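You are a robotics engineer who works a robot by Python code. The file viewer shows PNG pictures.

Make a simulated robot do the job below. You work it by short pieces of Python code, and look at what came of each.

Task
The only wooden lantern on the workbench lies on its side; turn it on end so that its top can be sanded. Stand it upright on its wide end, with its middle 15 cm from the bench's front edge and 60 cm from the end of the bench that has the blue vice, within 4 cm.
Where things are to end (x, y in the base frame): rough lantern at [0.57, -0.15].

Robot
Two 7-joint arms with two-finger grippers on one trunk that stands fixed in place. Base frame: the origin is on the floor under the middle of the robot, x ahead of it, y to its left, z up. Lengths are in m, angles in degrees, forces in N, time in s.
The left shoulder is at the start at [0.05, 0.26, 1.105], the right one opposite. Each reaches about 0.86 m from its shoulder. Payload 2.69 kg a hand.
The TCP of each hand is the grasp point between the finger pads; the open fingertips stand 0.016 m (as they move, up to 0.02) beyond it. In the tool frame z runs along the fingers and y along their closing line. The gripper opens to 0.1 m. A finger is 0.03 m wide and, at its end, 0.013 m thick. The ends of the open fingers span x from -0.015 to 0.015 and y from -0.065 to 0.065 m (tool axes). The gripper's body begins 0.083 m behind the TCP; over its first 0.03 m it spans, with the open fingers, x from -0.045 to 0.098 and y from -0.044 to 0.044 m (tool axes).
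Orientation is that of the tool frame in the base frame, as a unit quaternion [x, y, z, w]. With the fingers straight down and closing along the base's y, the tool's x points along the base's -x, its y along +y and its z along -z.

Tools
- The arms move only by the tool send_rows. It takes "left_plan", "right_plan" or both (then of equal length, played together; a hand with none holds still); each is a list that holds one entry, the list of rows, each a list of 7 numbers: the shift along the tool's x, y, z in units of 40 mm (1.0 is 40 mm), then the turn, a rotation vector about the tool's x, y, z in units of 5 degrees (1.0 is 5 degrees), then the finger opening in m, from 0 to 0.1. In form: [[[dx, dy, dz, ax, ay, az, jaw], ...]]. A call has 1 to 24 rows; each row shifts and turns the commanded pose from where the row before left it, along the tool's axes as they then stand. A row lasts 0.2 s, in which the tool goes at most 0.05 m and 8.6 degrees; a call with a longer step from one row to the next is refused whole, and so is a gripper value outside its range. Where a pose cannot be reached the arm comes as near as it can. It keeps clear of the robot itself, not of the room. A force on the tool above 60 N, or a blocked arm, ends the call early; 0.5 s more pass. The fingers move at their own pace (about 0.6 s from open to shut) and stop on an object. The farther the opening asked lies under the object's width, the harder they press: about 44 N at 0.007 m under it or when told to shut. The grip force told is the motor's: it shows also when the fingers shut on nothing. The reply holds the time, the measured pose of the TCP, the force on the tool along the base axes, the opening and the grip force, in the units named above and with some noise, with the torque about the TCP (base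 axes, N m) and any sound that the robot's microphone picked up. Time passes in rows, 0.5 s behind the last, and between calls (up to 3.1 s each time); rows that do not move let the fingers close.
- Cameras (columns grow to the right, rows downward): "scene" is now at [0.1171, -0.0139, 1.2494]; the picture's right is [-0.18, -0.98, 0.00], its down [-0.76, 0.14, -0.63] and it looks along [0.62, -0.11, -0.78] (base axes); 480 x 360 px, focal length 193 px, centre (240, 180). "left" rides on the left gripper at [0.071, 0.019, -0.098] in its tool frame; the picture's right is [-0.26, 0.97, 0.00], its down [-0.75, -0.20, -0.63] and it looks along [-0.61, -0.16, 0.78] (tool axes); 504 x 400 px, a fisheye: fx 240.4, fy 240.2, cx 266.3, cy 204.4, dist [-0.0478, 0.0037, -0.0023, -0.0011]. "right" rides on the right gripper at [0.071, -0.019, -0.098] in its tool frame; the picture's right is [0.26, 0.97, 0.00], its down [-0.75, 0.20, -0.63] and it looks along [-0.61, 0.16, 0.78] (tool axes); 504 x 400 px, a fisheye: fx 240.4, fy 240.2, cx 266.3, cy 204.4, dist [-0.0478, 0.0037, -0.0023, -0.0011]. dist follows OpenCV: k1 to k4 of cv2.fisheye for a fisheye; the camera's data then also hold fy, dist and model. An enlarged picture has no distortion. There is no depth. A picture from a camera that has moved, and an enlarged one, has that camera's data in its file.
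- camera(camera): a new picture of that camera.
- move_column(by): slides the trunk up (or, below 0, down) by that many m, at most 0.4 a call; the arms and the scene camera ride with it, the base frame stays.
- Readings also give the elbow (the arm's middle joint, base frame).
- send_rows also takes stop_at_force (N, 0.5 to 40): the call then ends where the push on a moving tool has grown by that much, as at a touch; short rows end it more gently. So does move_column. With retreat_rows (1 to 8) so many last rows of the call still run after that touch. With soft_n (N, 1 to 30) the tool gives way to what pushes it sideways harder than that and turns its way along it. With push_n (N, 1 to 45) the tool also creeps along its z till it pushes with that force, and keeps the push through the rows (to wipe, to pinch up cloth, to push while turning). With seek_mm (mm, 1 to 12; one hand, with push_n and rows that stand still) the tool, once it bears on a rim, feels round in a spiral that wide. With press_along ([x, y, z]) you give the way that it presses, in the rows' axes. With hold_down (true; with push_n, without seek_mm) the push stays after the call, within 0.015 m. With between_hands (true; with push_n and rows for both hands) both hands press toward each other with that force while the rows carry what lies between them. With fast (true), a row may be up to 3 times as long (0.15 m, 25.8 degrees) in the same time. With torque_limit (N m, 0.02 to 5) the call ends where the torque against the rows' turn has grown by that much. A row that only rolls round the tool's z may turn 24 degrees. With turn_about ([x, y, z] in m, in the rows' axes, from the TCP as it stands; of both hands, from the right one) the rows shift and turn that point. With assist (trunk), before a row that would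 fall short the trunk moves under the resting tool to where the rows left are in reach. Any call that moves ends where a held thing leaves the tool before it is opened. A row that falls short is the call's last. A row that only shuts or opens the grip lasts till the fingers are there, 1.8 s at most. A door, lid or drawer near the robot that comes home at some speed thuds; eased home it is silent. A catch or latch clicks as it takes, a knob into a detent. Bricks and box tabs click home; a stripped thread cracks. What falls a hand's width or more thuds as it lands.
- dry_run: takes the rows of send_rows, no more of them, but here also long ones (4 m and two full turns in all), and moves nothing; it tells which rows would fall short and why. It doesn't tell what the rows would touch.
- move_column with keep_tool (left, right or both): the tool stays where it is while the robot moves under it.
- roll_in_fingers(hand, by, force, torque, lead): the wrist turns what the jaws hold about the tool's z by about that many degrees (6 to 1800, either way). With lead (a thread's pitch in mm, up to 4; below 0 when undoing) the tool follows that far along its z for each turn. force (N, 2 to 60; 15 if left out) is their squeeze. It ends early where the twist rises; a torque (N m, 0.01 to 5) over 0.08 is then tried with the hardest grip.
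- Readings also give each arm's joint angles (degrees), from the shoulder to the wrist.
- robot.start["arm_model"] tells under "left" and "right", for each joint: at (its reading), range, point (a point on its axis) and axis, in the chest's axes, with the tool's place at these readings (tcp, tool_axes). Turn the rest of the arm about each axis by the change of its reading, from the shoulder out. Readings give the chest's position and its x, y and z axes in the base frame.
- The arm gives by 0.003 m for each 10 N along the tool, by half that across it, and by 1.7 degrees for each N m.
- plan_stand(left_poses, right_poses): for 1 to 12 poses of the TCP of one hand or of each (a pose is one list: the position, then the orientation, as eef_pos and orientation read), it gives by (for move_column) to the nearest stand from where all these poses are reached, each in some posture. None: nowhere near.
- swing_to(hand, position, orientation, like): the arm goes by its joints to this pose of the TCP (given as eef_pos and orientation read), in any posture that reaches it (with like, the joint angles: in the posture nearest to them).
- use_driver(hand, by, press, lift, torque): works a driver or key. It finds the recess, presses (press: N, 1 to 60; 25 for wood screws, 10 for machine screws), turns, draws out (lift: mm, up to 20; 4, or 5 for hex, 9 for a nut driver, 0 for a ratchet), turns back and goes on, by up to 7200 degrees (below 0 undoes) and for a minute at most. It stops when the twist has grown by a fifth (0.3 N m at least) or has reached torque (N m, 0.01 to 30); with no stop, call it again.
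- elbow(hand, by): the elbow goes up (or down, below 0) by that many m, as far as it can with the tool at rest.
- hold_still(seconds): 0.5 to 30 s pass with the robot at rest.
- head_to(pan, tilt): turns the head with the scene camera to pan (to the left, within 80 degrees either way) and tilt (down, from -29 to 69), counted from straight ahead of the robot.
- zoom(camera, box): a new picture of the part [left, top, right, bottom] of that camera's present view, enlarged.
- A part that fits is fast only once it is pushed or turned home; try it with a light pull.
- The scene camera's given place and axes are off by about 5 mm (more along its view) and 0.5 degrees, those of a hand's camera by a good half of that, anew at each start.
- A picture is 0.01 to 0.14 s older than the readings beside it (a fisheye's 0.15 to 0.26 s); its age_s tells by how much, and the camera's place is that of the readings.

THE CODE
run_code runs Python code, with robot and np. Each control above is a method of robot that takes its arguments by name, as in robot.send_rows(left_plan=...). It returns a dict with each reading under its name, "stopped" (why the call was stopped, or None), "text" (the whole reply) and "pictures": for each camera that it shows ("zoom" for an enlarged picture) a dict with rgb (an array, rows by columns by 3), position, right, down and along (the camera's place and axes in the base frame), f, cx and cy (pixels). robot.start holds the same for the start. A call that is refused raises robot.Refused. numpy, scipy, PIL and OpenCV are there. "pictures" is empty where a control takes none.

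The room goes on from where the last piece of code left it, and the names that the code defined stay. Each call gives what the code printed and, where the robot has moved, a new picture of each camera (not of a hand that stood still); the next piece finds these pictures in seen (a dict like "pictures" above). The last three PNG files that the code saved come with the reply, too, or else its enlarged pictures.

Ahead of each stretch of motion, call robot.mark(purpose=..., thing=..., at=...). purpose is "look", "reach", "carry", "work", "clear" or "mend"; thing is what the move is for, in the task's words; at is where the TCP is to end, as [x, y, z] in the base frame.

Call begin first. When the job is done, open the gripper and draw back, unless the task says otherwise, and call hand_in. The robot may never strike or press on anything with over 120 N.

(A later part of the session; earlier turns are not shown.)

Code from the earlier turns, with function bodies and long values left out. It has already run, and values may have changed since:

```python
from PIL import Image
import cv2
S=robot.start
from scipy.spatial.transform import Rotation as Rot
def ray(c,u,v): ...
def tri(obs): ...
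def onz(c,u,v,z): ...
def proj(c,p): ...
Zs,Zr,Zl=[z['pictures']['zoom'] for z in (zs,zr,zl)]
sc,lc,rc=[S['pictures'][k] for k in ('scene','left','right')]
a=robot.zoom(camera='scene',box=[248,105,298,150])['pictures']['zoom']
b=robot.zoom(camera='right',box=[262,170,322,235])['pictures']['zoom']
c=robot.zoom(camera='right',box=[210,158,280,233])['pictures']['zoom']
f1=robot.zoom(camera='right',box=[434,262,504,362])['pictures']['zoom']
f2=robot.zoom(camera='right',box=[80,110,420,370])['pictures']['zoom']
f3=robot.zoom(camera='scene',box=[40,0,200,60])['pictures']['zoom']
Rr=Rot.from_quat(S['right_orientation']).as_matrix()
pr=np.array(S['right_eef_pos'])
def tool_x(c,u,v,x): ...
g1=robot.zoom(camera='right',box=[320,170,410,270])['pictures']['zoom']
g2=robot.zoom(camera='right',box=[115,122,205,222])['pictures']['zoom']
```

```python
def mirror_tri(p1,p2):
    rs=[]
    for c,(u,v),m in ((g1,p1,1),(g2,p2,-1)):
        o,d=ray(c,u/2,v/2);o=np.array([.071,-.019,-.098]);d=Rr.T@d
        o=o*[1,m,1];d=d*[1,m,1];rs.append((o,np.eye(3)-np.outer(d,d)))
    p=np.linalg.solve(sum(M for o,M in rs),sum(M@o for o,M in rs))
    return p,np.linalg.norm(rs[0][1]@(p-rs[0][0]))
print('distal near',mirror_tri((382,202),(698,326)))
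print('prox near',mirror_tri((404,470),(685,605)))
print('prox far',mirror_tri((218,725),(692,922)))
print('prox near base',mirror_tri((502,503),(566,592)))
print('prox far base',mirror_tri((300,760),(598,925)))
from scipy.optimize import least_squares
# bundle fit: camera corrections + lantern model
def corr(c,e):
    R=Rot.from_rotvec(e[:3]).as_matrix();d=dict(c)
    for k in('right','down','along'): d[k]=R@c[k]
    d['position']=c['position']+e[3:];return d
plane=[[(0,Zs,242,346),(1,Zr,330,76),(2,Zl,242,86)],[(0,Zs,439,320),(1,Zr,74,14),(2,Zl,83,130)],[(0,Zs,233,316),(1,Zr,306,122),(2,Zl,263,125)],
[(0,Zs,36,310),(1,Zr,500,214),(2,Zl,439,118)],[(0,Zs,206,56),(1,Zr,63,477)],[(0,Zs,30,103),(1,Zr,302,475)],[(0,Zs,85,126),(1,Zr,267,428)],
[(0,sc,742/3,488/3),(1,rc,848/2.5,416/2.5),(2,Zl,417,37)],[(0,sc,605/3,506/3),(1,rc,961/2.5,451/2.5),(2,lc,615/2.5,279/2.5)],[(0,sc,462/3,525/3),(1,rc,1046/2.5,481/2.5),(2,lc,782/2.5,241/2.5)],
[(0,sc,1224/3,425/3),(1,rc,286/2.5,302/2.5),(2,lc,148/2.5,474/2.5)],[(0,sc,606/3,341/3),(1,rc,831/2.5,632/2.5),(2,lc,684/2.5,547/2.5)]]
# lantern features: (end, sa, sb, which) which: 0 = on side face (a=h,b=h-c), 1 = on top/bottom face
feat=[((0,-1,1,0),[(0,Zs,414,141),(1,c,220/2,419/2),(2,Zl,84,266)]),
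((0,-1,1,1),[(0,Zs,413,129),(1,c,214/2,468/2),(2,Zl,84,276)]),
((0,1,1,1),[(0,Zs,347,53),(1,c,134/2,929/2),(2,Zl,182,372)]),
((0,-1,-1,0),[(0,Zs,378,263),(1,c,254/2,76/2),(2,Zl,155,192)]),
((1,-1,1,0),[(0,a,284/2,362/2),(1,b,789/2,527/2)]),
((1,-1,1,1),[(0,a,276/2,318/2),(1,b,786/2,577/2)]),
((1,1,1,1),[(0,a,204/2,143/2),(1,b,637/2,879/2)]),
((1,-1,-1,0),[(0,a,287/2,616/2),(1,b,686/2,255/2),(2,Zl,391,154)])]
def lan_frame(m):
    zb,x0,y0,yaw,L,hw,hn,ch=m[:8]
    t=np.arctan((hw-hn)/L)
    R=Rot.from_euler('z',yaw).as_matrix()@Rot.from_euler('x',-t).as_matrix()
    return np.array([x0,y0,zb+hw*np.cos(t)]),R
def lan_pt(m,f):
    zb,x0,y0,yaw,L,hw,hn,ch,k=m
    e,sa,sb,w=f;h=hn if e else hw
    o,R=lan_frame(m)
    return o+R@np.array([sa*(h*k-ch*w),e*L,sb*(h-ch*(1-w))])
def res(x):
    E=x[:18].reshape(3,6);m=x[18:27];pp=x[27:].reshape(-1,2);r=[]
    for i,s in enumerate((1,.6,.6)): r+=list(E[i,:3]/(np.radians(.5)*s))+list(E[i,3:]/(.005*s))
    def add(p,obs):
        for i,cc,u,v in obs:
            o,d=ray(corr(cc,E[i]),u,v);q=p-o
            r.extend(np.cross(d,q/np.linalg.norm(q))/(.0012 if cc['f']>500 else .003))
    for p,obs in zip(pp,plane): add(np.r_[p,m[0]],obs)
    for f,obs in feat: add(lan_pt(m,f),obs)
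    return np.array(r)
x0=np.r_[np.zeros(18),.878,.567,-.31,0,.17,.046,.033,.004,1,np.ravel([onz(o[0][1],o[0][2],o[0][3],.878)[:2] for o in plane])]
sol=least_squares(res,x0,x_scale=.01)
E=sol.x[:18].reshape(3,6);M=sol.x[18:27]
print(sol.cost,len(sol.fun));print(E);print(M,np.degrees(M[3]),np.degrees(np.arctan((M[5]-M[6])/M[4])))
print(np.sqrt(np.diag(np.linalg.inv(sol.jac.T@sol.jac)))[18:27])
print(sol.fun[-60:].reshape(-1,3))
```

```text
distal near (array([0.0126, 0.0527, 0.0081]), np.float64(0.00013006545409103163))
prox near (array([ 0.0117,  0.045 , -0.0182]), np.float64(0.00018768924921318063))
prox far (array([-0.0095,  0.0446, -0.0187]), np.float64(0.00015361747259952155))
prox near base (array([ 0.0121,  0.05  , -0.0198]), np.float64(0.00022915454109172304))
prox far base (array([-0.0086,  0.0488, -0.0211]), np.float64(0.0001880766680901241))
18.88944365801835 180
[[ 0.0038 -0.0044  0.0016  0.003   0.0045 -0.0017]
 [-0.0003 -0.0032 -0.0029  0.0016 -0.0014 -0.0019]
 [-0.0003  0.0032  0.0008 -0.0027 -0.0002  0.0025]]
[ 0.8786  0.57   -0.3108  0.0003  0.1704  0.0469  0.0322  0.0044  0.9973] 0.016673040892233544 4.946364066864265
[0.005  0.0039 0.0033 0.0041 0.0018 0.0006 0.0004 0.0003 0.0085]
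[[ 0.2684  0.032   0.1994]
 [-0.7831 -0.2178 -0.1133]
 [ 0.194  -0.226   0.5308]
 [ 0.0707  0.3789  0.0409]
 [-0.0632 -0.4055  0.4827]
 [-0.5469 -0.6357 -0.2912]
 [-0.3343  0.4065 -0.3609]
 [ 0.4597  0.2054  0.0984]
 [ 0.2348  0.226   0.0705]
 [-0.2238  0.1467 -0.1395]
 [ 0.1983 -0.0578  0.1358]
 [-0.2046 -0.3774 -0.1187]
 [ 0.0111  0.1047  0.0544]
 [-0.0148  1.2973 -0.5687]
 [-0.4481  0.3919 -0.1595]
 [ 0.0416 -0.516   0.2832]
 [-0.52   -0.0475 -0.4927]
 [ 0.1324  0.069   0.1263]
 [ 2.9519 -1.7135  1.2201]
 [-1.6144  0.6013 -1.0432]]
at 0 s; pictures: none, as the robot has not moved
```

```python
def rows_from(p0,R0,poses,jaws):
    rows=[];p,R=np.array(p0),R0
    if np.isscalar(jaws): jaws=[jaws]*len(poses)
    for (q,Q),j in zip(poses,jaws):
        d=R.T@(q-p)/.04;w=np.degrees(Rot.from_matrix(R.T@Q).as_rotvec())/5
        rows.append([*map(float,d),*map(float,w),float(j)]);p,R=q,Q
    return rows
def slerp(R0,R1,t): return R0@Rot.from_rotvec(Rot.from_matrix(R0.T@R1).as_rotvec()*t).as_matrix()
def ease(t): t=np.clip(t,0,1);return t*t*(3-2*t)
def bez(cp,t):
    cp=[np.array(x,float) for x in cp]
    while len(cp)>1: cp=[(1-t)*x+t*y for x,y in zip(cp[:-1],cp[1:])]
    return cp[0]
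def lim(rows):
    r=np.array(rows);return np.linalg.norm(r[:,:3],axis=1).max()*.04,np.linalg.norm(r[:,3:6],axis=1).max()*5
Rx=lambda d:Rot.from_euler('x',d,degrees=True).as_matrix()
R_down=np.array([[0,1,0],[1,0,0],[0,0,-1.]]).T
oL,RL=lan_frame(M)
G_R=Rx(-26)@R_down          # tool in lantern frame
G_p=np.array([0,.103,.001])
Rg=RL@G_R;pg=oL+RL@G_p
ppre=pg-Rg[:,2]*.095
RU=Rx(90);oU=np.array([.57,-.15,M[0]])
Rp=RU@G_R;pp_=oU+RU@G_p
print(pg,Rg[:,2],ppre,pp_,Rp[:,2])
N=20
path1=[(bez([pr,pr+[.1,.06,0],ppre-Rg[:,2]*.08,ppre],ease(i/N)),slerp(Rr,Rg,ease(i/N))) for i in range(1,N+1)]
rows1=rows_from(pr,Rr,path1,.1);print(lim(rows1))
allp=path1[1::2]+[(pg,Rg),(pg+[0,0,.05],Rg)]+[(pg+(pp_-pg)*t+[0,0,.05],slerp(Rg,Rp,t)) for t in np.linspace(0,1,7)[1:]]+[(pp_,Rp),(pp_-Rp[:,2]*.12,Rp)]
print(robot.dry_run(right_plan=[rows_from(pr,Rr,allp,.1)])['text'])
```

```text
[ 0.57   -0.2081  0.9175] [ 0.0001 -0.5142 -0.8576] [ 0.5699 -0.1592  0.999 ] [ 0.57   -0.151   0.9816] [ 0.      0.8988 -0.4384]
(np.float64(0.029429923526772157), np.float64(7.021250231759724))
right hand would fall short: row 5, 6, 7, 8, 9, 10, 11, 12, 13, 14, 15 (row 5: joint 2, 6 at its end (1 is at the shoulder); short by 0.04 m and 9.0 degrees; another posture of the arm reaches the last pose; with assist the robot looks for a place from which the rows are in reach)
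at 0 s; pictures: scene
```

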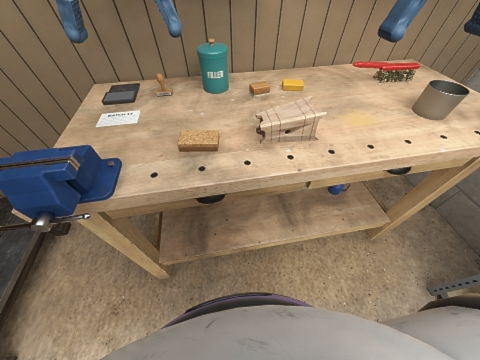

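```python
AM=S['arm_model'];chest=np.array(S['chest position'])
def fk(h,q,dz=0):
    m=AM[h];R=np.eye(3);t=np.zeros(3);pts=[];axs=[]
    for i in range(7):
        p=np.array(m['point'][i]);ax=np.array(m['axis'][i]);ax=ax/np.linalg.norm(ax)
        pts.append(R@p+t+chest+[0,0,dz]);axs.append(R@ax)
        Ri=cv2.Rodrigues(ax*np.radians(q[i]-m['at'][i]))[0]
        t=R@(p-Ri@p)+t;R=R@Ri
    return R@np.array(m['tcp'])+t+chest+[0,0,dz],R@np.array(m['tool_axes']).T,np.array(pts),np.array(axs)
def jac(p,pts,axs): return np.vstack([np.cross(axs,p-pts).T,axs.T*.3])
def ik(h,p,R,q0,dz=0,it=60):
    q=np.array(q0,float)
    for _ in range(it):
        a_,B,pts,axs=fk(h,q,dz)
        e=np.r_[p-a_,.3*cv2.Rodrigues(R@B.T)[0].ravel()]
        if np.linalg.norm(e)<1e-4: return q
        J=jac(a_,pts,axs);dq=J.T@np.linalg.solve(J@J.T+1e-4*np.eye(6),e)
        q+=np.degrees(dq*min(1,.3/np.abs(dq).max()))
    return None
def marg(h,q):
    r=np.array(AM[h]['range']);return np.minimum(q-r[:,0],r[:,1]-q).min()
rng=np.random.default_rng(0)
def sols(h,p,R,dz=0,n=60):
    r=np.array(AM[h]['range']);out=[]
    for _ in range(n):
        q=ik(h,p,R,rng.uniform(r[:,0],r[:,1]),dz)
        if q is not None:
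            q=(q+180)%360-180;out.append((marg(h,q),q))
    return sorted(out,key=lambda x:-x[0])
np.set_printoptions(precision=3,suppress=True,linewidth=170)
for h,ths in (('right',(0,10,18,26)),('left',(30,45,60))):
  for th in ths:
    G=Rx(-th)@R_down
    for n,p,R in (('grasp',pg,RL@G),('place',pp_,RU@G)):
        s=[x for x in sols(h,p,R,n=150) if x[1][5]>0]
        if s: print(h,th,n,round(s[0][0]),s[0][1].round(),fk(h,s[0][1])[2][3])
        else: print(h,th,n,None)
```

```text
right 0 grasp 30 [ 103.   30. -108.   80.  -80.   85.  -43.] [ 0.339 -0.408  1.167]
right 0 place 52 [  78.   47.  -92.   74.    1.   63. -104.] [ 0.285 -0.485  1.053]
right 10 grasp 27 [ 106.   24. -115.   78.  -81.   88.  -40.] [ 0.349 -0.377  1.185]
right 10 place 55 [ 81.  48. -91.  76. -10.  60. -95.] [ 0.284 -0.489  1.069]
right 18 grasp 5 [  88.   23.  -86.   76. -107.  110.  -40.] [ 0.361 -0.371  1.095]
right 18 place 55 [ 79.  48. -83.  78. -26.  60. -83.] [ 0.284 -0.489  1.063]
right 26 grasp 20 [ 107.   15. -121.   74.  -85.   95.  -37.] [ 0.362 -0.327  1.191]
right 26 place 55 [ 87.  47. -91.  79. -30.  60. -78.] [ 0.289 -0.488  1.091]
left 30 grasp 8 [ 88. -15. -92.  38. -67.  61. 137.] [0.363 0.154 1.096]
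left 30 place None
left 45 grasp 16 [ 84.  -7. -89.  49. -60.  48. 131.] [0.373 0.201 1.069]
left 45 place None
left 60 grasp 21 [ 76.  -2. -84.  53. -51.  40. 117.] [0.37  0.227 1.028]
left 60 place None
at 0 s; pictures: none, as the robot has not moved
```

```python
G_R=Rx(-20)@R_down
Rg=RL@G_R;Rp=RU@G_R
ppre=pg-Rg[:,2]*.10
def best(h,p,R,q0,n=80):
    out=[]
    for _ in range(n):
        q=ik(h,p,R,np.array(q0)+rng.normal(0,15,7))
        if q is not None: out.append((marg(h,q),q))
    return sorted(out,key=lambda x:x[1][2])
for m_,q in best('right',ppre,Rg,[106,20,-118,76,-83,92,-38])[::8]: print(round(m_),q.round(),fk('right',q)[2][3])
qpre=ik('right',ppre,Rg,[112,20,-118,76,-80,96,-45]);print(qpre,ppre)
q0=np.array(S['right_joint angles'])
for t in np.linspace(0,1,11):
    p,R,pts_,ax=fk('right',q0+(qpre-q0)*t)
    u=(ppre-pr)/np.linalg.norm(ppre-pr)
    print(round(t,1),p,R[:,2],'elbow',pts_[3],'wrist',pts_[5],'dev',round(np.linalg.norm(np.cross(p-pr,u)),3))
q=qpre
for p,R in [(pg,Rg)]+[(pg+(pp_-pg)*t+[0,0,.05],slerp(Rg,Rp,t)) for t in np.linspace(0,1,7)]+[(pp_,Rp),(pp_-Rp[:,2]*.12,Rp)]:
    q=ik('right',p,R,q);print(q.round(),round(marg('right',q)),fk('right',q)[2][3])
```

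```text
12 [ 124.    5. -135.   69.  -59.   89.  -45.] [ 0.33  -0.274  1.281]
20 [ 119.    9. -124.   69.  -69.   95.  -42.] [ 0.342 -0.297  1.256]
19 [ 118.   10. -122.   69.  -71.   96.  -42.] [ 0.344 -0.3    1.25 ]
17 [ 117.   11. -120.   69.  -73.   98.  -41.] [ 0.347 -0.304  1.244]
16 [ 116.   12. -118.   69.  -75.   99.  -41.] [ 0.349 -0.308  1.238]
14 [ 114.   12. -115.   69.  -77.  101.  -41.] [ 0.351 -0.311  1.231]
13 [ 113.   13. -112.   69.  -79.  102.  -40.] [ 0.354 -0.315  1.224]
11 [ 111.   14. -109.   69.  -82.  104.  -40.] [ 0.357 -0.318  1.214]
8 [ 108.   14. -104.   69.  -86.  107.  -40.] [ 0.36  -0.322  1.201]
6 [ 106.   15. -101.   69.  -88.  109.  -39.] [ 0.362 -0.324  1.193]
[ 114.315   12.166 -115.181   69.498  -76.713  100.564  -40.552] [ 0.57  -0.166  1.008]
0.0 [ 0.35  -0.275  1.195] [-0.  0. -1.] elbow [ 0.117 -0.486  1.336] wrist [ 0.35  -0.275  1.4  ] dev 0.001
0.1 [ 0.357 -0.371  1.196] [ 0.082  0.164 -0.983] elbow [ 0.068 -0.534  1.288] wrist [ 0.34  -0.404  1.398] dev 0.091
0.2 [ 0.359 -0.443  1.162] [ 0.135  0.335 -0.932] elbow [ 0.044 -0.568  1.222] wrist [ 0.331 -0.512  1.353] dev 0.168
0.3 [ 0.373 -0.475  1.104] [ 0.138  0.495 -0.858] elbow [ 0.05  -0.586  1.152] wrist [ 0.344 -0.577  1.28 ] dev 0.221
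0.4 [ 0.403 -0.463  1.041] [ 0.077  0.618 -0.782] elbow [ 0.086 -0.587  1.091] wrist [ 0.387 -0.589  1.201] dev 0.24
0.5 [ 0.442 -0.411  0.99 ] [-0.041  0.675 -0.736] elbow [ 0.143 -0.571  1.051] wrist [ 0.45  -0.549  1.141] dev 0.221
0.6 [ 0.477 -0.336  0.96 ] [-0.182  0.639 -0.748] elbow [ 0.211 -0.54   1.039] wrist [ 0.515 -0.466  1.114] dev 0.174
0.7 [ 0.502 -0.259  0.948] [-0.29   0.492 -0.821] elbow [ 0.277 -0.495  1.058] wrist [ 0.562 -0.36   1.116] dev 0.122
0.8 [ 0.52  -0.2    0.948] [-0.307  0.243 -0.92 ] elbow [ 0.327 -0.44   1.102] wrist [ 0.583 -0.249  1.136] dev 0.085
0.9 [ 0.541 -0.169  0.963] [-0.202 -0.08  -0.976] elbow [ 0.353 -0.377  1.164] wrist [ 0.582 -0.153  1.164] dev 0.053
1.0 [ 0.57  -0.166  1.008] [ 0.    -0.422 -0.907] elbow [ 0.351 -0.311  1.232] wrist [ 0.57  -0.079  1.194] dev 0.0
[ 108.   18. -120.   76.  -82.   92.  -38.] 23 [ 0.357 -0.344  1.194]
[ 112.   18. -118.   75.  -80.   96.  -40.] 19 [ 0.349 -0.345  1.218]
[ 112.   25. -112.   77.  -74.   90.  -43.] 25 [ 0.337 -0.384  1.212]
[ 109.   32. -106.   78.  -68.   84.  -47.] 31 [ 0.325 -0.419  1.197]
[ 106.   38. -100.   79.  -61.   78.  -52.] 37 [ 0.312 -0.448  1.174]
[100.  43. -94.  80. -52.  72. -58.] 43 [ 0.301 -0.47   1.147]
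[ 92.  46. -88.  79. -41.  67. -66.] 48 [ 0.292 -0.484  1.117]
[ 84.  48. -81.  79. -30.  63. -75.] 52 [ 0.285 -0.49   1.083]
[ 79.  47. -81.  78. -30.  61. -80.] 54 [ 0.284 -0.489  1.062]
[ 82.  55. -79.  70. -27.  77. -83.] 38 [ 0.255 -0.517  1.081]
at 0 s; pictures: none, as the robot has not moved
```

```python
def swing_eval(p1,R1,q1):
    u=(p1-pr)/np.linalg.norm(p1-pr);dev=0;zm=9
    for t in np.linspace(0,1,31):
        p,R,_,_=fk('right',q0+(q1-q0)*t);dev=max(dev,np.linalg.norm(np.cross(p-pr,u)));zm=min(zm,p[2])
    return round(dev,3),round(zm,3)
for p1,tilt in [(pg-Rg[:,2]*.17,25),([.57,-.17,1.08],15),([.56,-.2,1.08],10),([.56,-.24,1.09],10),([.55,-.28,1.10],10),([.52,-.28,1.10],0),([.52,-.32,1.12],0),([.48,-.34,1.12],0)]:
    p1=np.array(p1);R1=Rx(-tilt)@R_down
    for seed in ([125,10,-135,70,-60,90,-45],[112,20,-115,70,-78,100,-45]):
        q=ik('right',p1,R1,seed);print(p1,tilt,q.round(),round(marg('right',q)),swing_eval(p1,R1,q))
```

```text
[ 0.57  -0.136  1.072] 25 [ 127.    1. -131.   61.  -57.   98.  -48.] 16 (np.float64(0.227), np.float64(0.979))
[ 0.57  -0.136  1.072] 25 [ 117.    7. -111.   61.  -75.  108.  -44.] 7 (np.float64(0.249), np.float64(0.978))
[ 0.57 -0.17  1.08] 15 [ 129.   11. -129.   66.  -55.   93.  -51.] 18 (np.float64(0.215), np.float64(1.004))
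[ 0.57 -0.17  1.08] 15 [ 118.   17. -108.   66.  -72.  104.  -45.] 11 (np.float64(0.237), np.float64(1.004))
[ 0.56 -0.2   1.08] 10 [ 131.   19. -129.   73.  -54.   90.  -52.] 18 (np.float64(0.205), np.float64(1.017))
[ 0.56 -0.2   1.08] 10 [ 119.   24. -107.   73.  -71.  101.  -46.] 14 (np.float64(0.226), np.float64(1.018))
[ 0.56 -0.24  1.09] 10 [ 133.   23. -130.   73.  -55.   91.  -55.] 17 (np.float64(0.205), np.float64(1.018))
[ 0.56 -0.24  1.09] 10 [ 121.   29. -108.   73.  -72.  102.  -50.] 13 (np.float64(0.225), np.float64(1.022))
[ 0.55 -0.28  1.1 ] 10 [ 135.   28. -132.   76.  -57.   92.  -58.] 15 (np.float64(0.199), np.float64(1.023))
[ 0.55 -0.28  1.1 ] 10 [ 123.   34. -109.   76.  -72.  103.  -53.] 12 (np.float64(0.219), np.float64(1.029))
[ 0.52 -0.28  1.1 ] 0 [ 138.   36. -130.   84.  -53.   89.  -57.] 17 (np.float64(0.187), np.float64(1.05))
[ 0.52 -0.28  1.1 ] 0 [ 123.   42. -105.   84.  -67.  100.  -50.] 15 (np.float64(0.205), np.float64(1.054))
[ 0.52 -0.32  1.12] 0 [ 140.   39. -131.   80.  -54.   92.  -62.] 16 (np.float64(0.185), np.float64(1.053))
[ 0.52 -0.32  1.12] 0 [ 125.   45. -106.   80.  -67.  103.  -56.] 12 (np.float64(0.203), np.float64(1.061))
[ 0.48 -0.34  1.12] 0 [ 146.   46. -133.   90.  -55.   93.  -60.] 14 (np.float64(0.168), np.float64(1.065))
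[ 0.48 -0.34  1.12] 0 [ 129.   52. -106.   90.  -67.  105.  -53.] 10 (np.float64(0.184), np.float64(1.073))
at 0 s; pictures: none, as the robot has not moved
```

```python
p1=np.array([.55,-.22,1.095]);R1=Rx(-3)@R_down
q1=ik('right',p1,R1,[136,25,-132,76,-50,88,-55]);print(q1.round(),swing_eval(p1,R1,q1))
robot.mark(purpose='reach',thing='wooden lantern',at=[float(x) for x in pg])
try:
    r=robot.swing_to(hand='right',position=p1.tolist(),orientation=Rot.from_matrix(R1).as_quat().tolist(),like=q1.tolist())
    print(r['text'])
except robot.Refused as e: print('refused',e)
```

```text
[ 135.   24. -131.   75.  -49.   87.  -55.] (np.float64(0.196), np.float64(1.038))
time_s: 6.0
left_eef_pos: [0.4398, 0.0768, 1.1905]
left_orientation: [0.0, 1.0, 0.0, 0.001]
left_ft_force: [0.7, 0.0, 0.7]
left_ft_torque: [0.02, 0.01, 0.01]
left_finger_gap: 0.0998
left_grip_force: 0.1
left_joint angles: [116.1, 18.2, -74.8, 82.0, -66.5, 115.0, -107.5]
left_elbow: [0.3352, 0.3459, 1.2519]
right_eef_pos: [0.5496, -0.2203, 1.0933]
right_orientation: [0.707, 0.707, -0.018, 0.019]
right_ft_force: [-0.3, 0.7, 0.0]
right_ft_torque: [-0.04, -0.02, 0.02]
right_finger_gap: 0.1
right_grip_force: 0.1
right_joint angles: [132.8, 25.1, -127.5, 75.5, -51.8, 88.5, -53.8]
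right_elbow: [0.2816, -0.385, 1.304]
trunk travel left (down, up): [-0.163, 0.159]
chest position: [0.0007, 0.0007, 1.1065]
chest axes: [[1.0, 0.0, -0.0001], [0.0, 1.0, 0.0], [0.0001, 0.0, 1.0]]
head pan, tilt: [-10.2, 50.9]
at 6 s; pictures: scene, right
```

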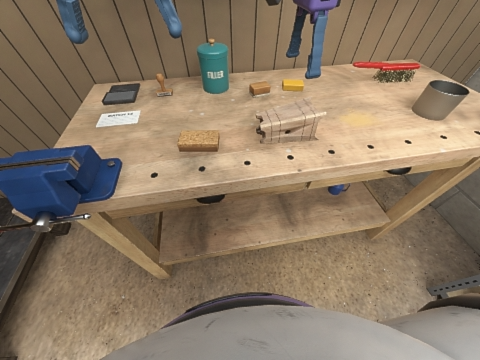

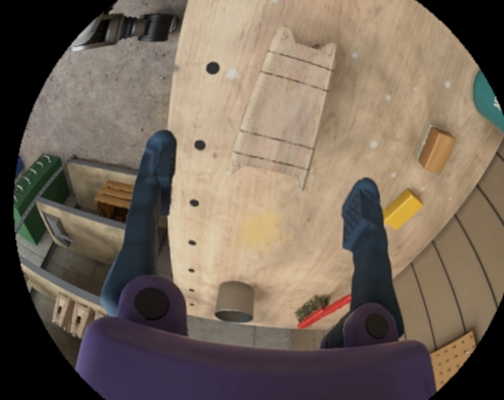

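```python
Z2=robot.zoom(camera='right',box=[175,15,365,205])['pictures']['zoom']
def overlay(cam,o,R,m,name,k=2):
    im=cv2.resize(cam['rgb'],None,fx=k,fy=k,interpolation=cv2.INTER_CUBIC).copy()
    L,hw,hn,ch=m[4:8]
    for e,h in((0,hw),(1,hn)):
        for sa in(-1,1):
            for sb in(-1,1):
                for w in(0,1):
                    uv=proj(cam,o+R@np.array([sa*(h-ch*w),e*L,sb*(h-ch*(1-w))]))*k
                    cv2.circle(im,(int(uv[0]),int(uv[1])),2,(255,0,0) if sb>0 else (0,0,255),-1)
    Image.fromarray(im).save(name)
overlay(Z2,oL,RL,M,'a.png')
for i in range(3): print(proj(Z2,np.r_[sol.x[27+2*i:29+2*i],M[0]])*2)
```

```text
[258.753 452.182]
[232.327 792.526]
[340.965 490.981]
at 6 s; pictures: a.png
```

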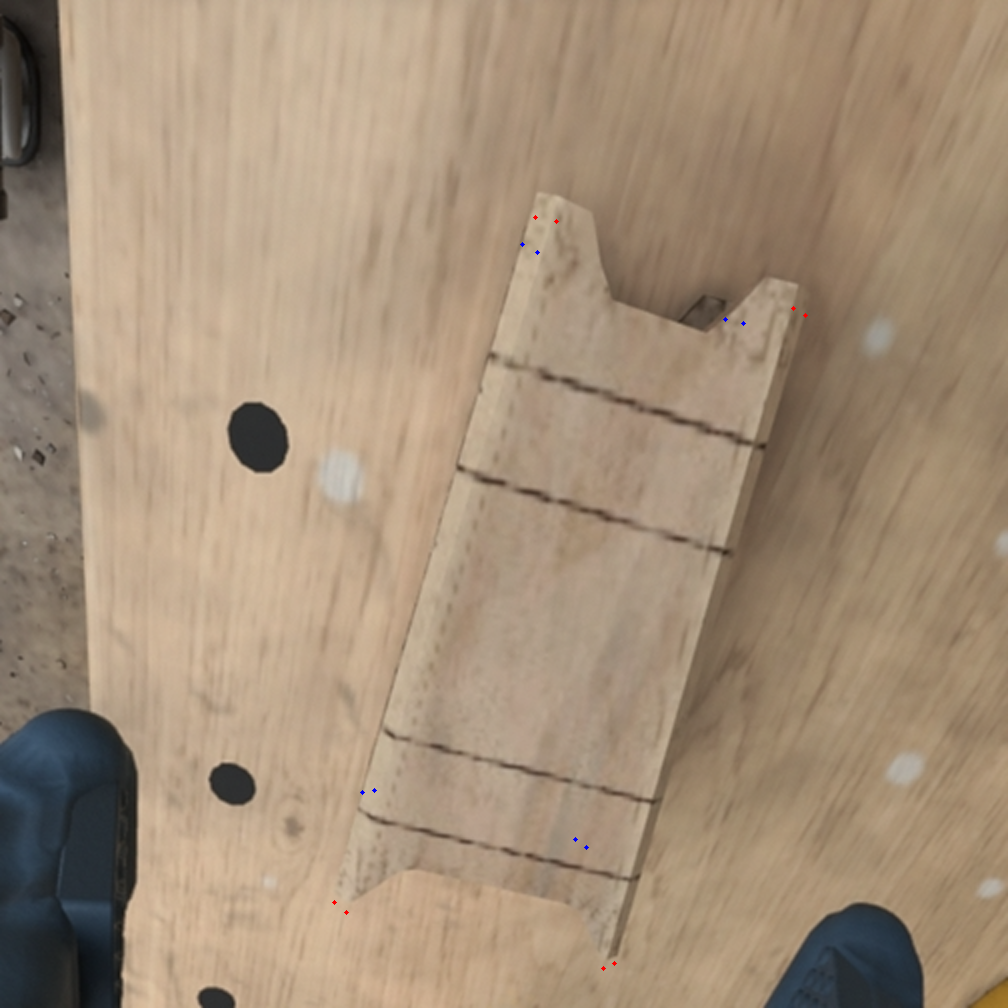

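```python
pc=np.array(r['right_eef_pos']);Rc=Rot.from_quat(r['right_orientation']).as_matrix()
D=Rc@Rr.T
plane2=[list(o) for o in plane];feat2=[(f,list(o)) for f,o in feat]
for i,(u,v) in {0:(258,437),1:(232,783),2:(342,477),4:(989,888),6:(1005,544)}.items():
    if i<3: plane2[i].append((3,Z2,u/2,v/2))
plane2.append([(1,Zr,140,420),(3,Z2,905/2,768/2)])
for i,(u,v) in {0:(333,895),1:(344,905),2:(603,960),4:(537,192),5:(558,195),6:(785,279)}.items(): feat2[i][1].append((3,Z2,u/2,v/2))
feat2+=[((1,1,1,0),[(3,Z2,798/2,286/2)]),((0,1,1,0),[(3,Z2,616/2,955/2)]),((1,1,-1,1),[(3,Z2,707/2,296/2)]),((1,1,-1,0),[(3,Z2,726/2,300/2)])]
def res2(x):
    E=list(x[:18].reshape(3,6));m=x[18:27];dd=x[27:33];pp=x[33:].reshape(-1,2);r=[]
    for i,s in enumerate((1,.6,.6)): r+=list(E[i][:3]/(np.radians(.5)*s))+list(E[i][3:]/(.004*s))
    r+=list(dd[:3]/.001)+list(dd[3:]/.0005)
    E.append(np.r_[D@E[1][:3],D@E[1][3:]]+dd)
    def add(p,obs):
        for i,cc,u,v in obs:
            o,d=ray(corr(cc,E[i]),u,v);q=p-o
            r.extend(np.cross(d,q/np.linalg.norm(q))/(.0015 if cc['f']>500 else .003))
    for p,obs in zip(pp,plane2): add(np.r_[p,m[0]],obs)
    for f,obs in feat2: add(lan_pt(m,f),obs)
    return np.array(r)
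x0=np.r_[sol.x[:27],np.zeros(6),np.ravel([onz(o[0][1],o[0][2],o[0][3],.878)[:2] for o in plane2])]
sol2=least_squares(res2,x0,x_scale=.01,loss='soft_l1')
np.set_printoptions(precision=4)
M=sol2.x[18:27];E=sol2.x[:18].reshape(3,6)
print(sol2.cost,len(sol2.fun));print(E);print(M,np.degrees(M[3]));print(np.sqrt(np.diag(np.linalg.inv(sol2.jac.T@sol2.jac)))[18:27])
oL,RL=lan_frame(M)
G_p=np.array([0,.106,.002])
Rg=RL@G_R;pg=oL+RL@G_p;print(pg)
oU=np.array([.57,-.15,M[0]]);pp_=oU+RU@G_p
N=16
path2=[]
for i in range(1,N+1):
    t=ease(i/N)
    p=bez([p1,pg-Rg[:,2]*.13,pg-Rg[:,2]*.05,pg],t);p[0]=p1[0]+(pg[0]-p1[0])*ease(i/7)
    path2.append((p,slerp(R1,Rg,ease(i/10))))
rows2=rows_from(p1,R1,path2,.1);print(lim(rows2));print(np.array([p for p,_ in path2]))
allp=path2[1::2]+[(pg+[0,0,.05],Rg)]+[(pg+(pp_-pg)*t+[0,0,.05],slerp(Rg,Rp,t)) for t in np.linspace(0,1,7)[1:]]+[(pp_,Rp),(pp_-Rp[:,2]*.12,Rp)]
print(robot.dry_run(right_plan=[rows_from(p1,R1,allp,.1)])['text'])
```

```text
26.393826801665206 231
[[ 0.001  -0.0017  0.0015  0.0034  0.0066 -0.0018]
 [-0.0033  0.0013 -0.0016  0.0025  0.001  -0.0011]
 [-0.0009  0.0035  0.0018 -0.0039  0.0009  0.0019]]
[ 0.8785  0.5685 -0.309   0.0034  0.1702  0.0473  0.0319  0.0044  0.9796] 0.19548422857594427
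[0.0032 0.0008 0.0007 0.0043 0.0011 0.0004 0.0004 0.0003 0.0097]
[ 0.5681 -0.2033  0.9181]
(np.float64(0.017589511442487816), np.float64(3.282884940195356))
[[ 0.551  -0.2176  1.093 ]
 [ 0.5536 -0.2113  1.0873]
 [ 0.5571 -0.2027  1.0783]
 [ 0.561  -0.1936  1.0664]
 [ 0.5645 -0.1855  1.0521]
 [ 0.5671 -0.1797  1.0361]
 [ 0.5681 -0.1768  1.0189]
 [ 0.5681 -0.1767  1.0013]
 [ 0.5681 -0.179   0.9841]
 [ 0.5681 -0.183   0.9679]
 [ 0.5681 -0.1879  0.9534]
 [ 0.5681 -0.1928  0.9411]
 [ 0.5681 -0.1972  0.9313]
 [ 0.5681 -0.2005  0.9241]
 [ 0.5681 -0.2026  0.9196]
 [ 0.5681 -0.2033  0.9181]]
every row is in reach
at 6 s; pictures: scene
```

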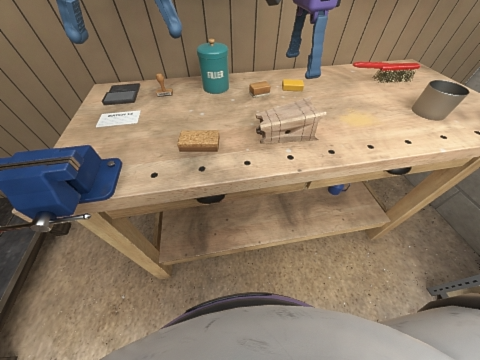

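```python
robot.mark(purpose='reach',thing='wooden lantern',at=[float(x) for x in pg])
r=robot.send_rows(right_plan=[rows2])
def show(r): print(r['stopped'],[l for l in r['text'].split('\n') if not l.startswith(('left','chest a','head','trunk'))])
show(r)
```

```text
None ['time_s: 9.7', 'right_eef_pos: [0.5667, -0.2021, 0.917]', 'right_orientation: [0.691, 0.69, -0.152, 0.154]', 'right_ft_force: [0.0, -0.2, -0.3]', 'right_ft_torque: [0.0, 0.0, -0.01]', 'right_finger_gap: 0.1', 'right_grip_force: 0.1', 'right_joint angles: [111.2, 15.4, -125.3, 76.1, -77.5, 88.0, -37.9]', 'right_elbow: [0.3546, -0.3303, 1.2121]', "right joints allow a turn about the tool's z of: [210.0, -130.0]", 'chest position: [0.0004, 0.0004, 1.1044]']
at 10 s; pictures: scene, right
```

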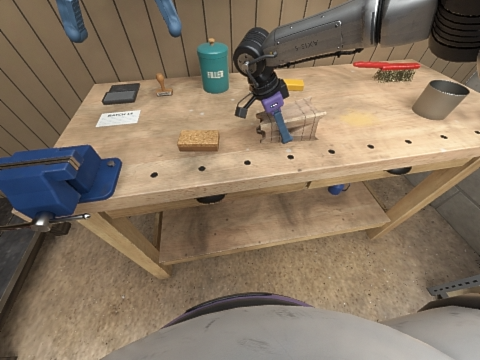

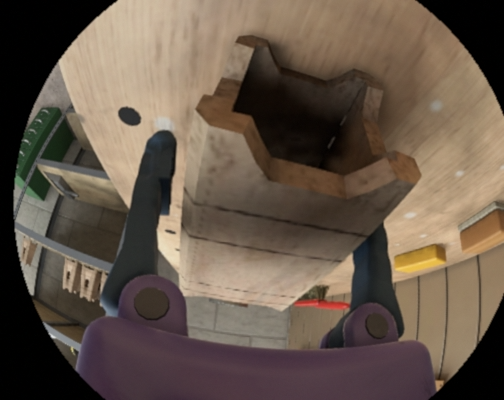

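```python
pre=seen['right']
overlay(pre,oL,RL,M,'a.png')
r=robot.send_rows(right_plan=[[[0,0,0,0,0,0,.06]]]);show(r)
held=robot.camera(camera='right')['pictures']['right']
overlay(held,oL,RL,M,'b.png')
z=robot.zoom(camera='scene',box=[225,70,345,160])['pictures']['zoom']
overlay(corr(z,E[0]),oL,RL,M,'c.png')
```

```text
None ['time_s: 10.4', 'right_eef_pos: [0.5668, -0.2021, 0.9173]', 'right_orientation: [0.69, 0.69, -0.152, 0.155]', 'right_ft_force: [0.4, 0.9, 0.0]', 'right_mean force: [0.49, -0.31, 0.24]', 'right_ft_torque: [-0.05, 0.02, -0.01]', 'right_finger_gap: 0.0854', 'right_grip_force: 44.2', 'right_joint angles: [111.3, 15.4, -125.3, 76.1, -77.5, 88.0, -37.9]', 'right_elbow: [0.3546, -0.3303, 1.2121]', "right joints allow a turn about the tool's z of: [210.0, -130.0]", 'chest position: [0.0004, 0.0004, 1.1045]']
at 10 s; pictures: scene, right, a.png, b.png, c.png
```

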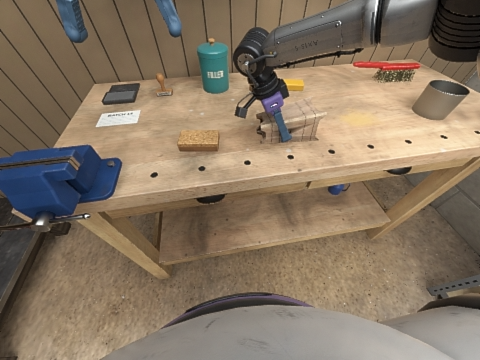

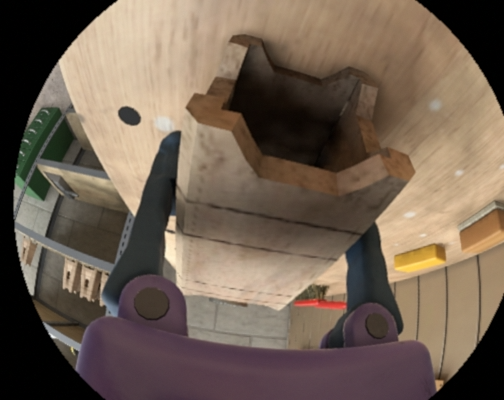

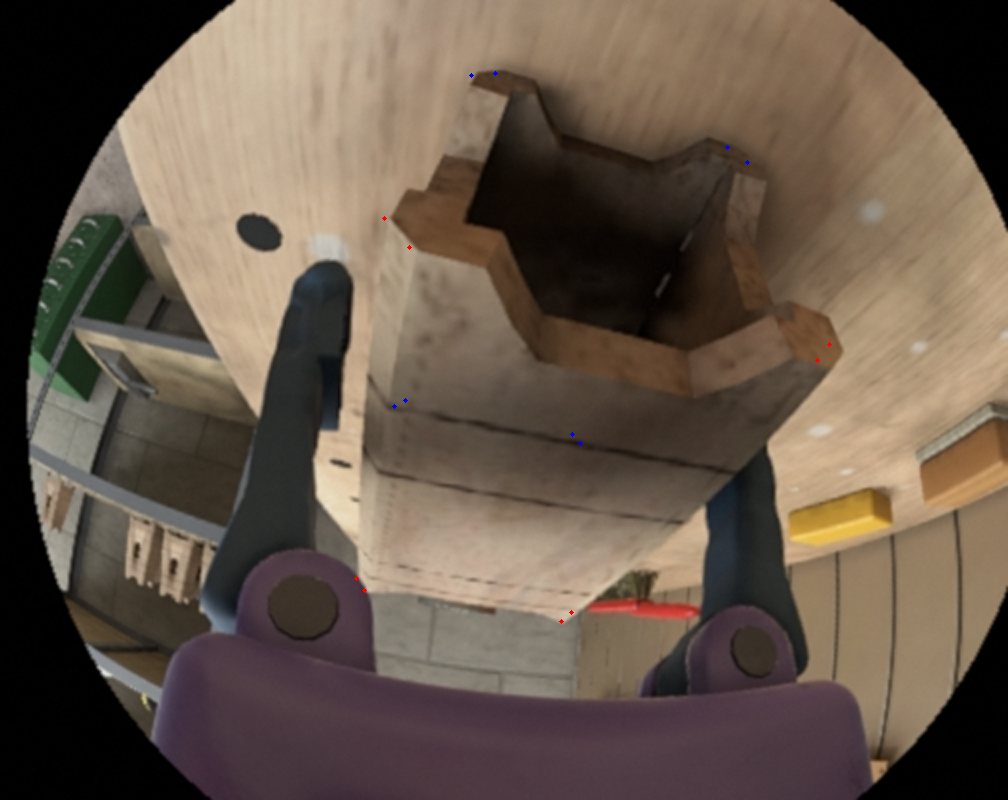

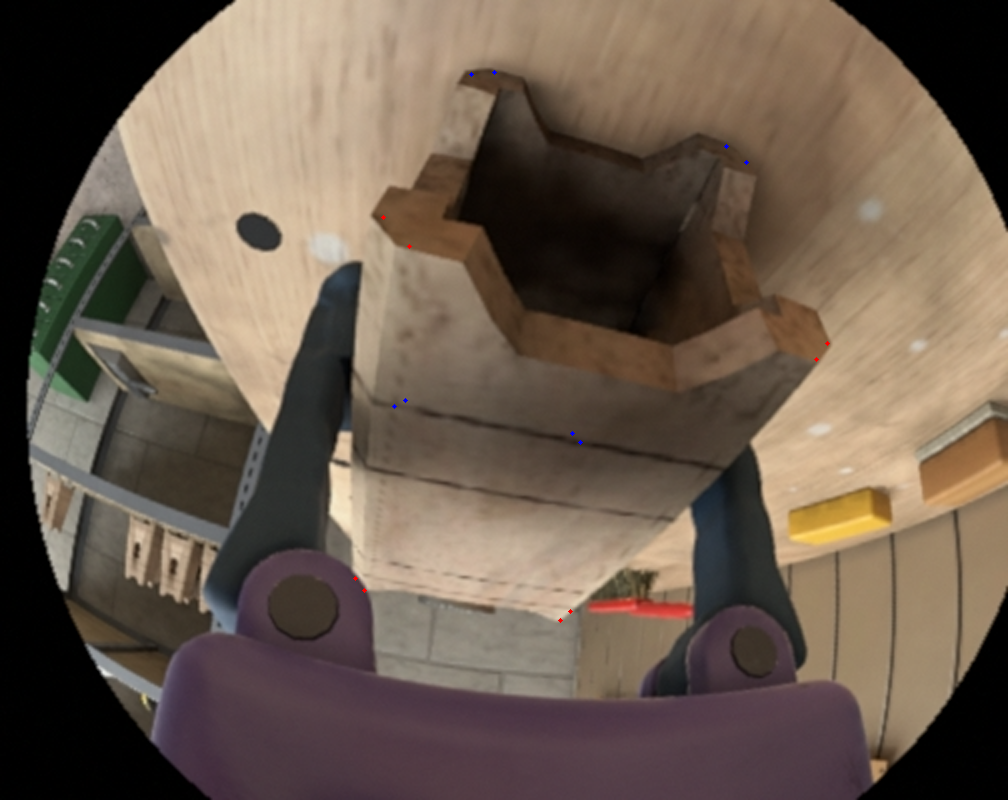

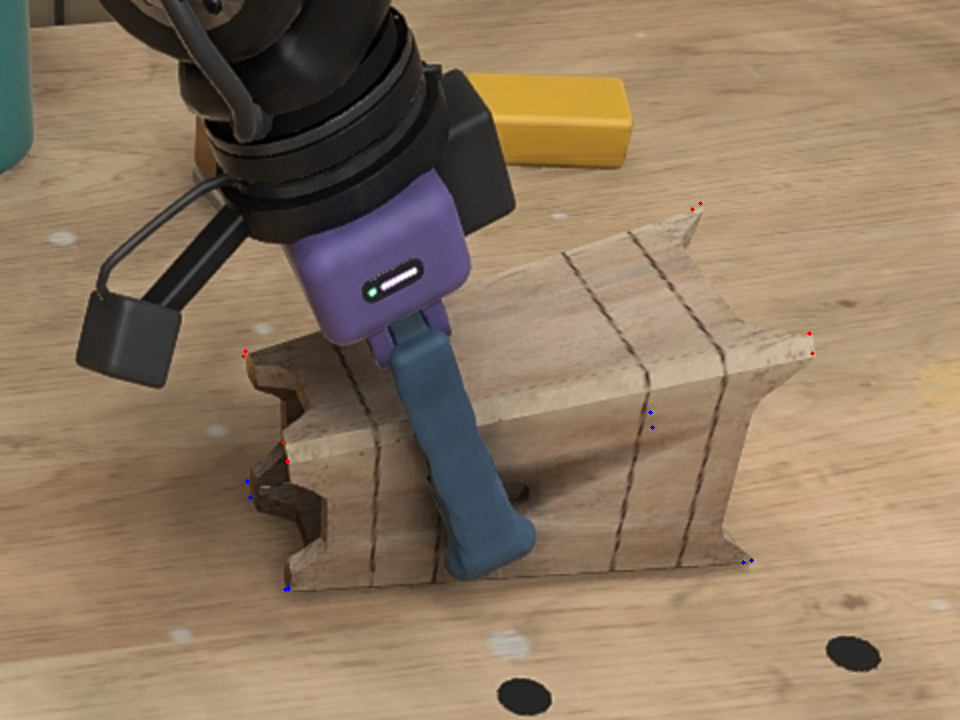

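```python
Rp=RU@G_R
phov=pp_+[0,0,.02]
N=24;path3=[]
corners=np.array([[sa*h,e*M[4],sb*h] for e,h in((0,M[5]),(1,M[6])) for sa in(-1,1) for sb in(-1,1)])
for i in range(1,N+1):
    p=bez([pg,pg+[0,0,.11],phov+[0,0,.05],phov],ease(i/N)*.6+.4*(1-(1-i/N)**2));R=slerp(Rg,Rp,ease((i-2)/(N-3)))
    path3.append((p,R))
    low=(p+(R@G_R.T@(corners-G_p).T).T)[:,2].min()-M[0];print(i,p,round(low,3),end=' | ')
rows3=rows_from(pg,Rg,path3,.06);print(lim(rows3))
d=robot.dry_run(right_plan=[rows3])['text'];print(d)
if 'every row' in d:
    robot.mark(purpose='carry',thing='wooden lantern',at=[float(x) for x in pp_])
    r=robot.send_rows(right_plan=[rows3]);show(r)
    pc=np.array(r['right_eef_pos']);Rc=Rot.from_quat(r['right_orientation']).as_matrix()
    h2=robot.camera(camera='right')['pictures']['right']
    Rn=Rc@G_R.T;on=pc-Rn@G_p
    overlay(h2,on,Rn,M,'a.png')
    z=robot.zoom(camera='scene',box=[195,50,335,155])['pictures']['zoom']
    overlay(corr(z,E[0]),on,Rn,M,'b.png')
    zl2=robot.zoom(camera='left',box=[80,150,220,280])['pictures']['zoom']
    overlay(corr(zl2,E[2]),on,Rn,M,'c.png')
```

```text
1 [ 0.5681 -0.2031  0.9295] 0.011 | 2 [ 0.5682 -0.2024  0.9416] 0.024 | 3 [ 0.5682 -0.2013  0.954 ] 0.035 | 4 [ 0.5683 -0.1995  0.9662] 0.043 | 5 [ 0.5684 -0.1971  0.9779] 0.05 | 6 [ 0.5685 -0.1942  0.9888] 0.054 | 7 [ 0.5686 -0.1907  0.9987] 0.056 | 8 [ 0.5687 -0.1869  1.0074] 0.056 | 9 [ 0.5689 -0.1827  1.0146] 0.054 | 10 [ 0.569  -0.1784  1.0204] 0.051 | 11 [ 0.5692 -0.1742  1.0247] 0.048 | 12 [ 0.5693 -0.1701  1.0274] 0.044 | 13 [ 0.5695 -0.1662  1.0287] 0.04 | 14 [ 0.5696 -0.1628  1.0287] 0.036 | 15 [ 0.5697 -0.1598  1.0275] 0.033 | 16 [ 0.5698 -0.1573  1.0253] 0.03 | 17 [ 0.5699 -0.1554  1.0224] 0.028 | 18 [ 0.5699 -0.154   1.0191] 0.026 | 19 [ 0.57   -0.153   1.0156] 0.025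 | 20 [ 0.57   -0.1525  1.0122] 0.024 | 21 [ 0.57   -0.1522  1.0091] 0.023 | 22 [ 0.57   -0.152   1.0067] 0.022 | 23 [ 0.57   -0.152   1.0051] 0.021 | 24 [ 0.57   -0.152   1.0045] 0.02 | (np.float64(0.01238754944113359), np.float64(6.793500957756821))
every row is in reach
None ['time_s: 15.4', 'right_eef_pos: [0.5699, -0.1536, 1.0058]', 'right_orientation: [0.578, 0.581, 0.405, -0.406]', 'right_ft_force: [-0.2, 0.1, -2.4]', 'right_ft_torque: [0.02, -0.01, 0.01]', 'right_finger_gap: 0.0854', 'right_grip_force: 43.9', 'right_joint angles: [85.3, 47.9, -86.8, 78.7, -25.4, 61.1, -79.7]', 'right_elbow: [0.2848, -0.4901, 1.0806]', "right joints allow a turn about the tool's z of: [280.0, -100.0]", 'chest position: [0.0006, -0.0001, 1.1003]']
at 15 s; pictures: scene, right, a.png, b.png, c.png
```

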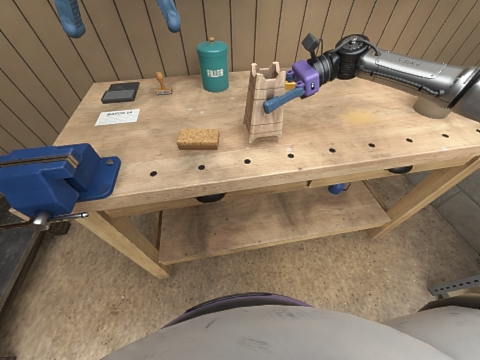

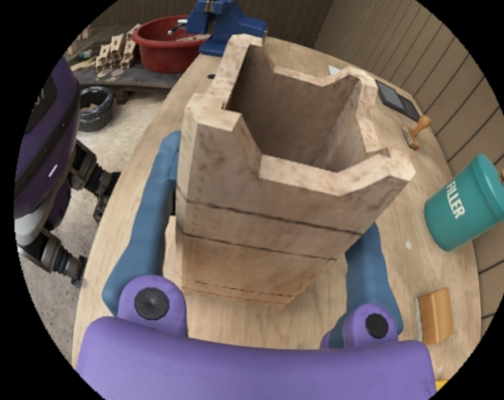

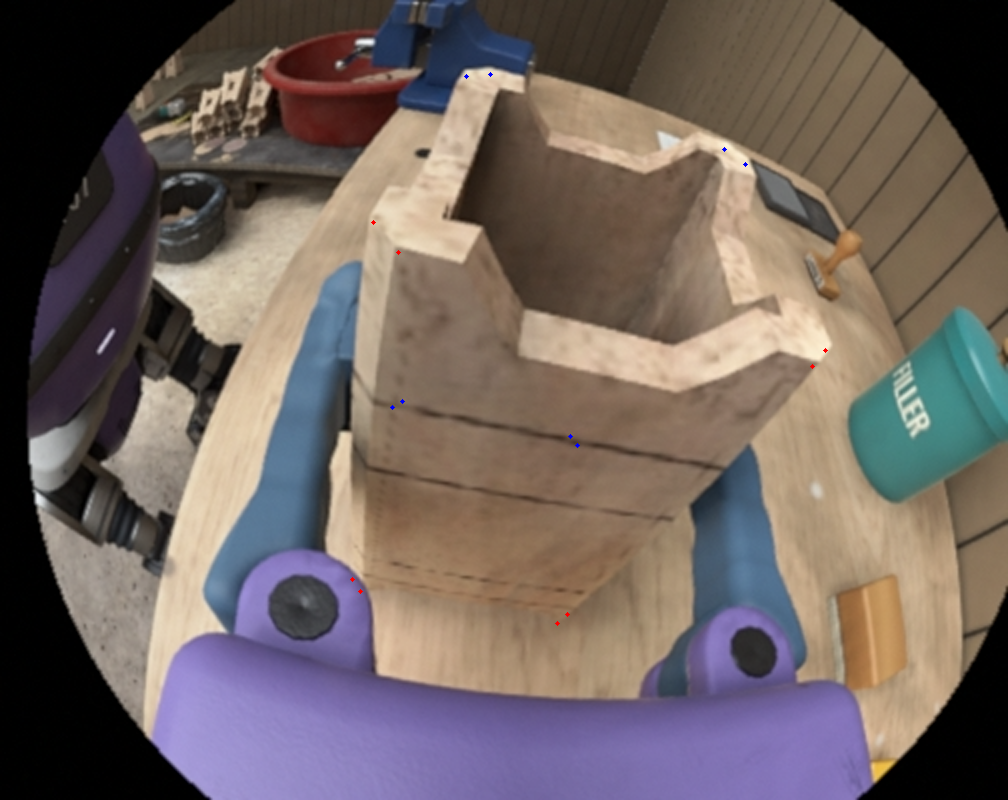

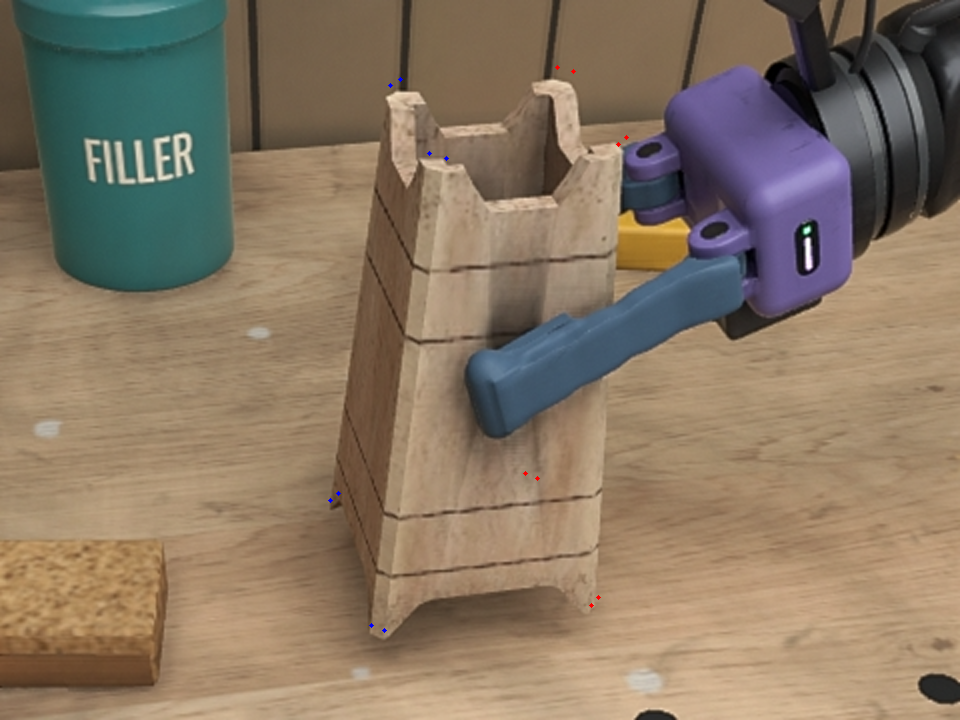

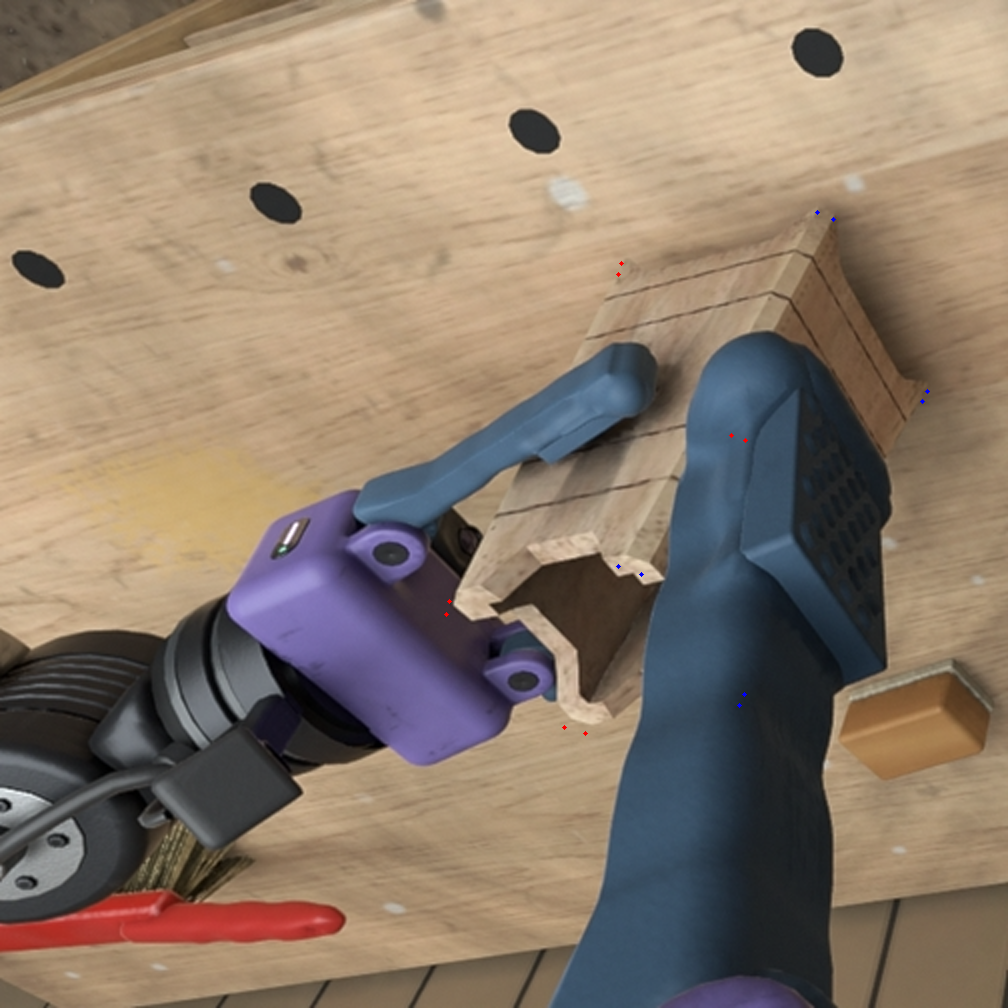

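```python
dz=np.cumsum([.004,.004,.004,.003,.002]+[.0012]*10)
rows4=rows_from(phov,Rp,[(phov-[0,0,d],Rp) for d in dz],.06)
robot.mark(purpose='carry',thing='wooden lantern',at=[float(x) for x in pp_])
r=robot.send_rows(right_plan=[rows4],stop_at_force=3);show(r)
z=robot.zoom(camera='scene',box=[195,50,335,155])
```

```text
stopped in row 9 (right hand): the force on the tool changed by as much as was asked; the commanded pose now lies on the row's line, as far along as the tool got ['time_s: 17.6', 'right_eef_pos: [0.571, -0.152, 0.9879]', 'right_orientation: [0.579, 0.58, 0.404, -0.406]', 'right_ft_force: [0.2, 0.2, -0.4]', 'right_ft_torque: [0.04, 0.03, 0.04]', 'right_finger_gap: 0.0854', 'right_grip_force: 43.4', 'right_joint angles: [83.2, 47.5, -86.6, 78.0, -25.7, 60.8, -81.4]', 'right_elbow: [0.2865, -0.4919, 1.0733]', "right joints allow a turn about the tool's z of: [280.0, -100.0]", 'chest position: [0.0004, 0.0, 1.1003]', "stopped in row 9 (right hand): the force on the tool changed by as much as was asked; the commanded pose now lies on the row's line, as far along as the tool got"]
at 18 s; pictures: scene, right, 033_zoom.png
```

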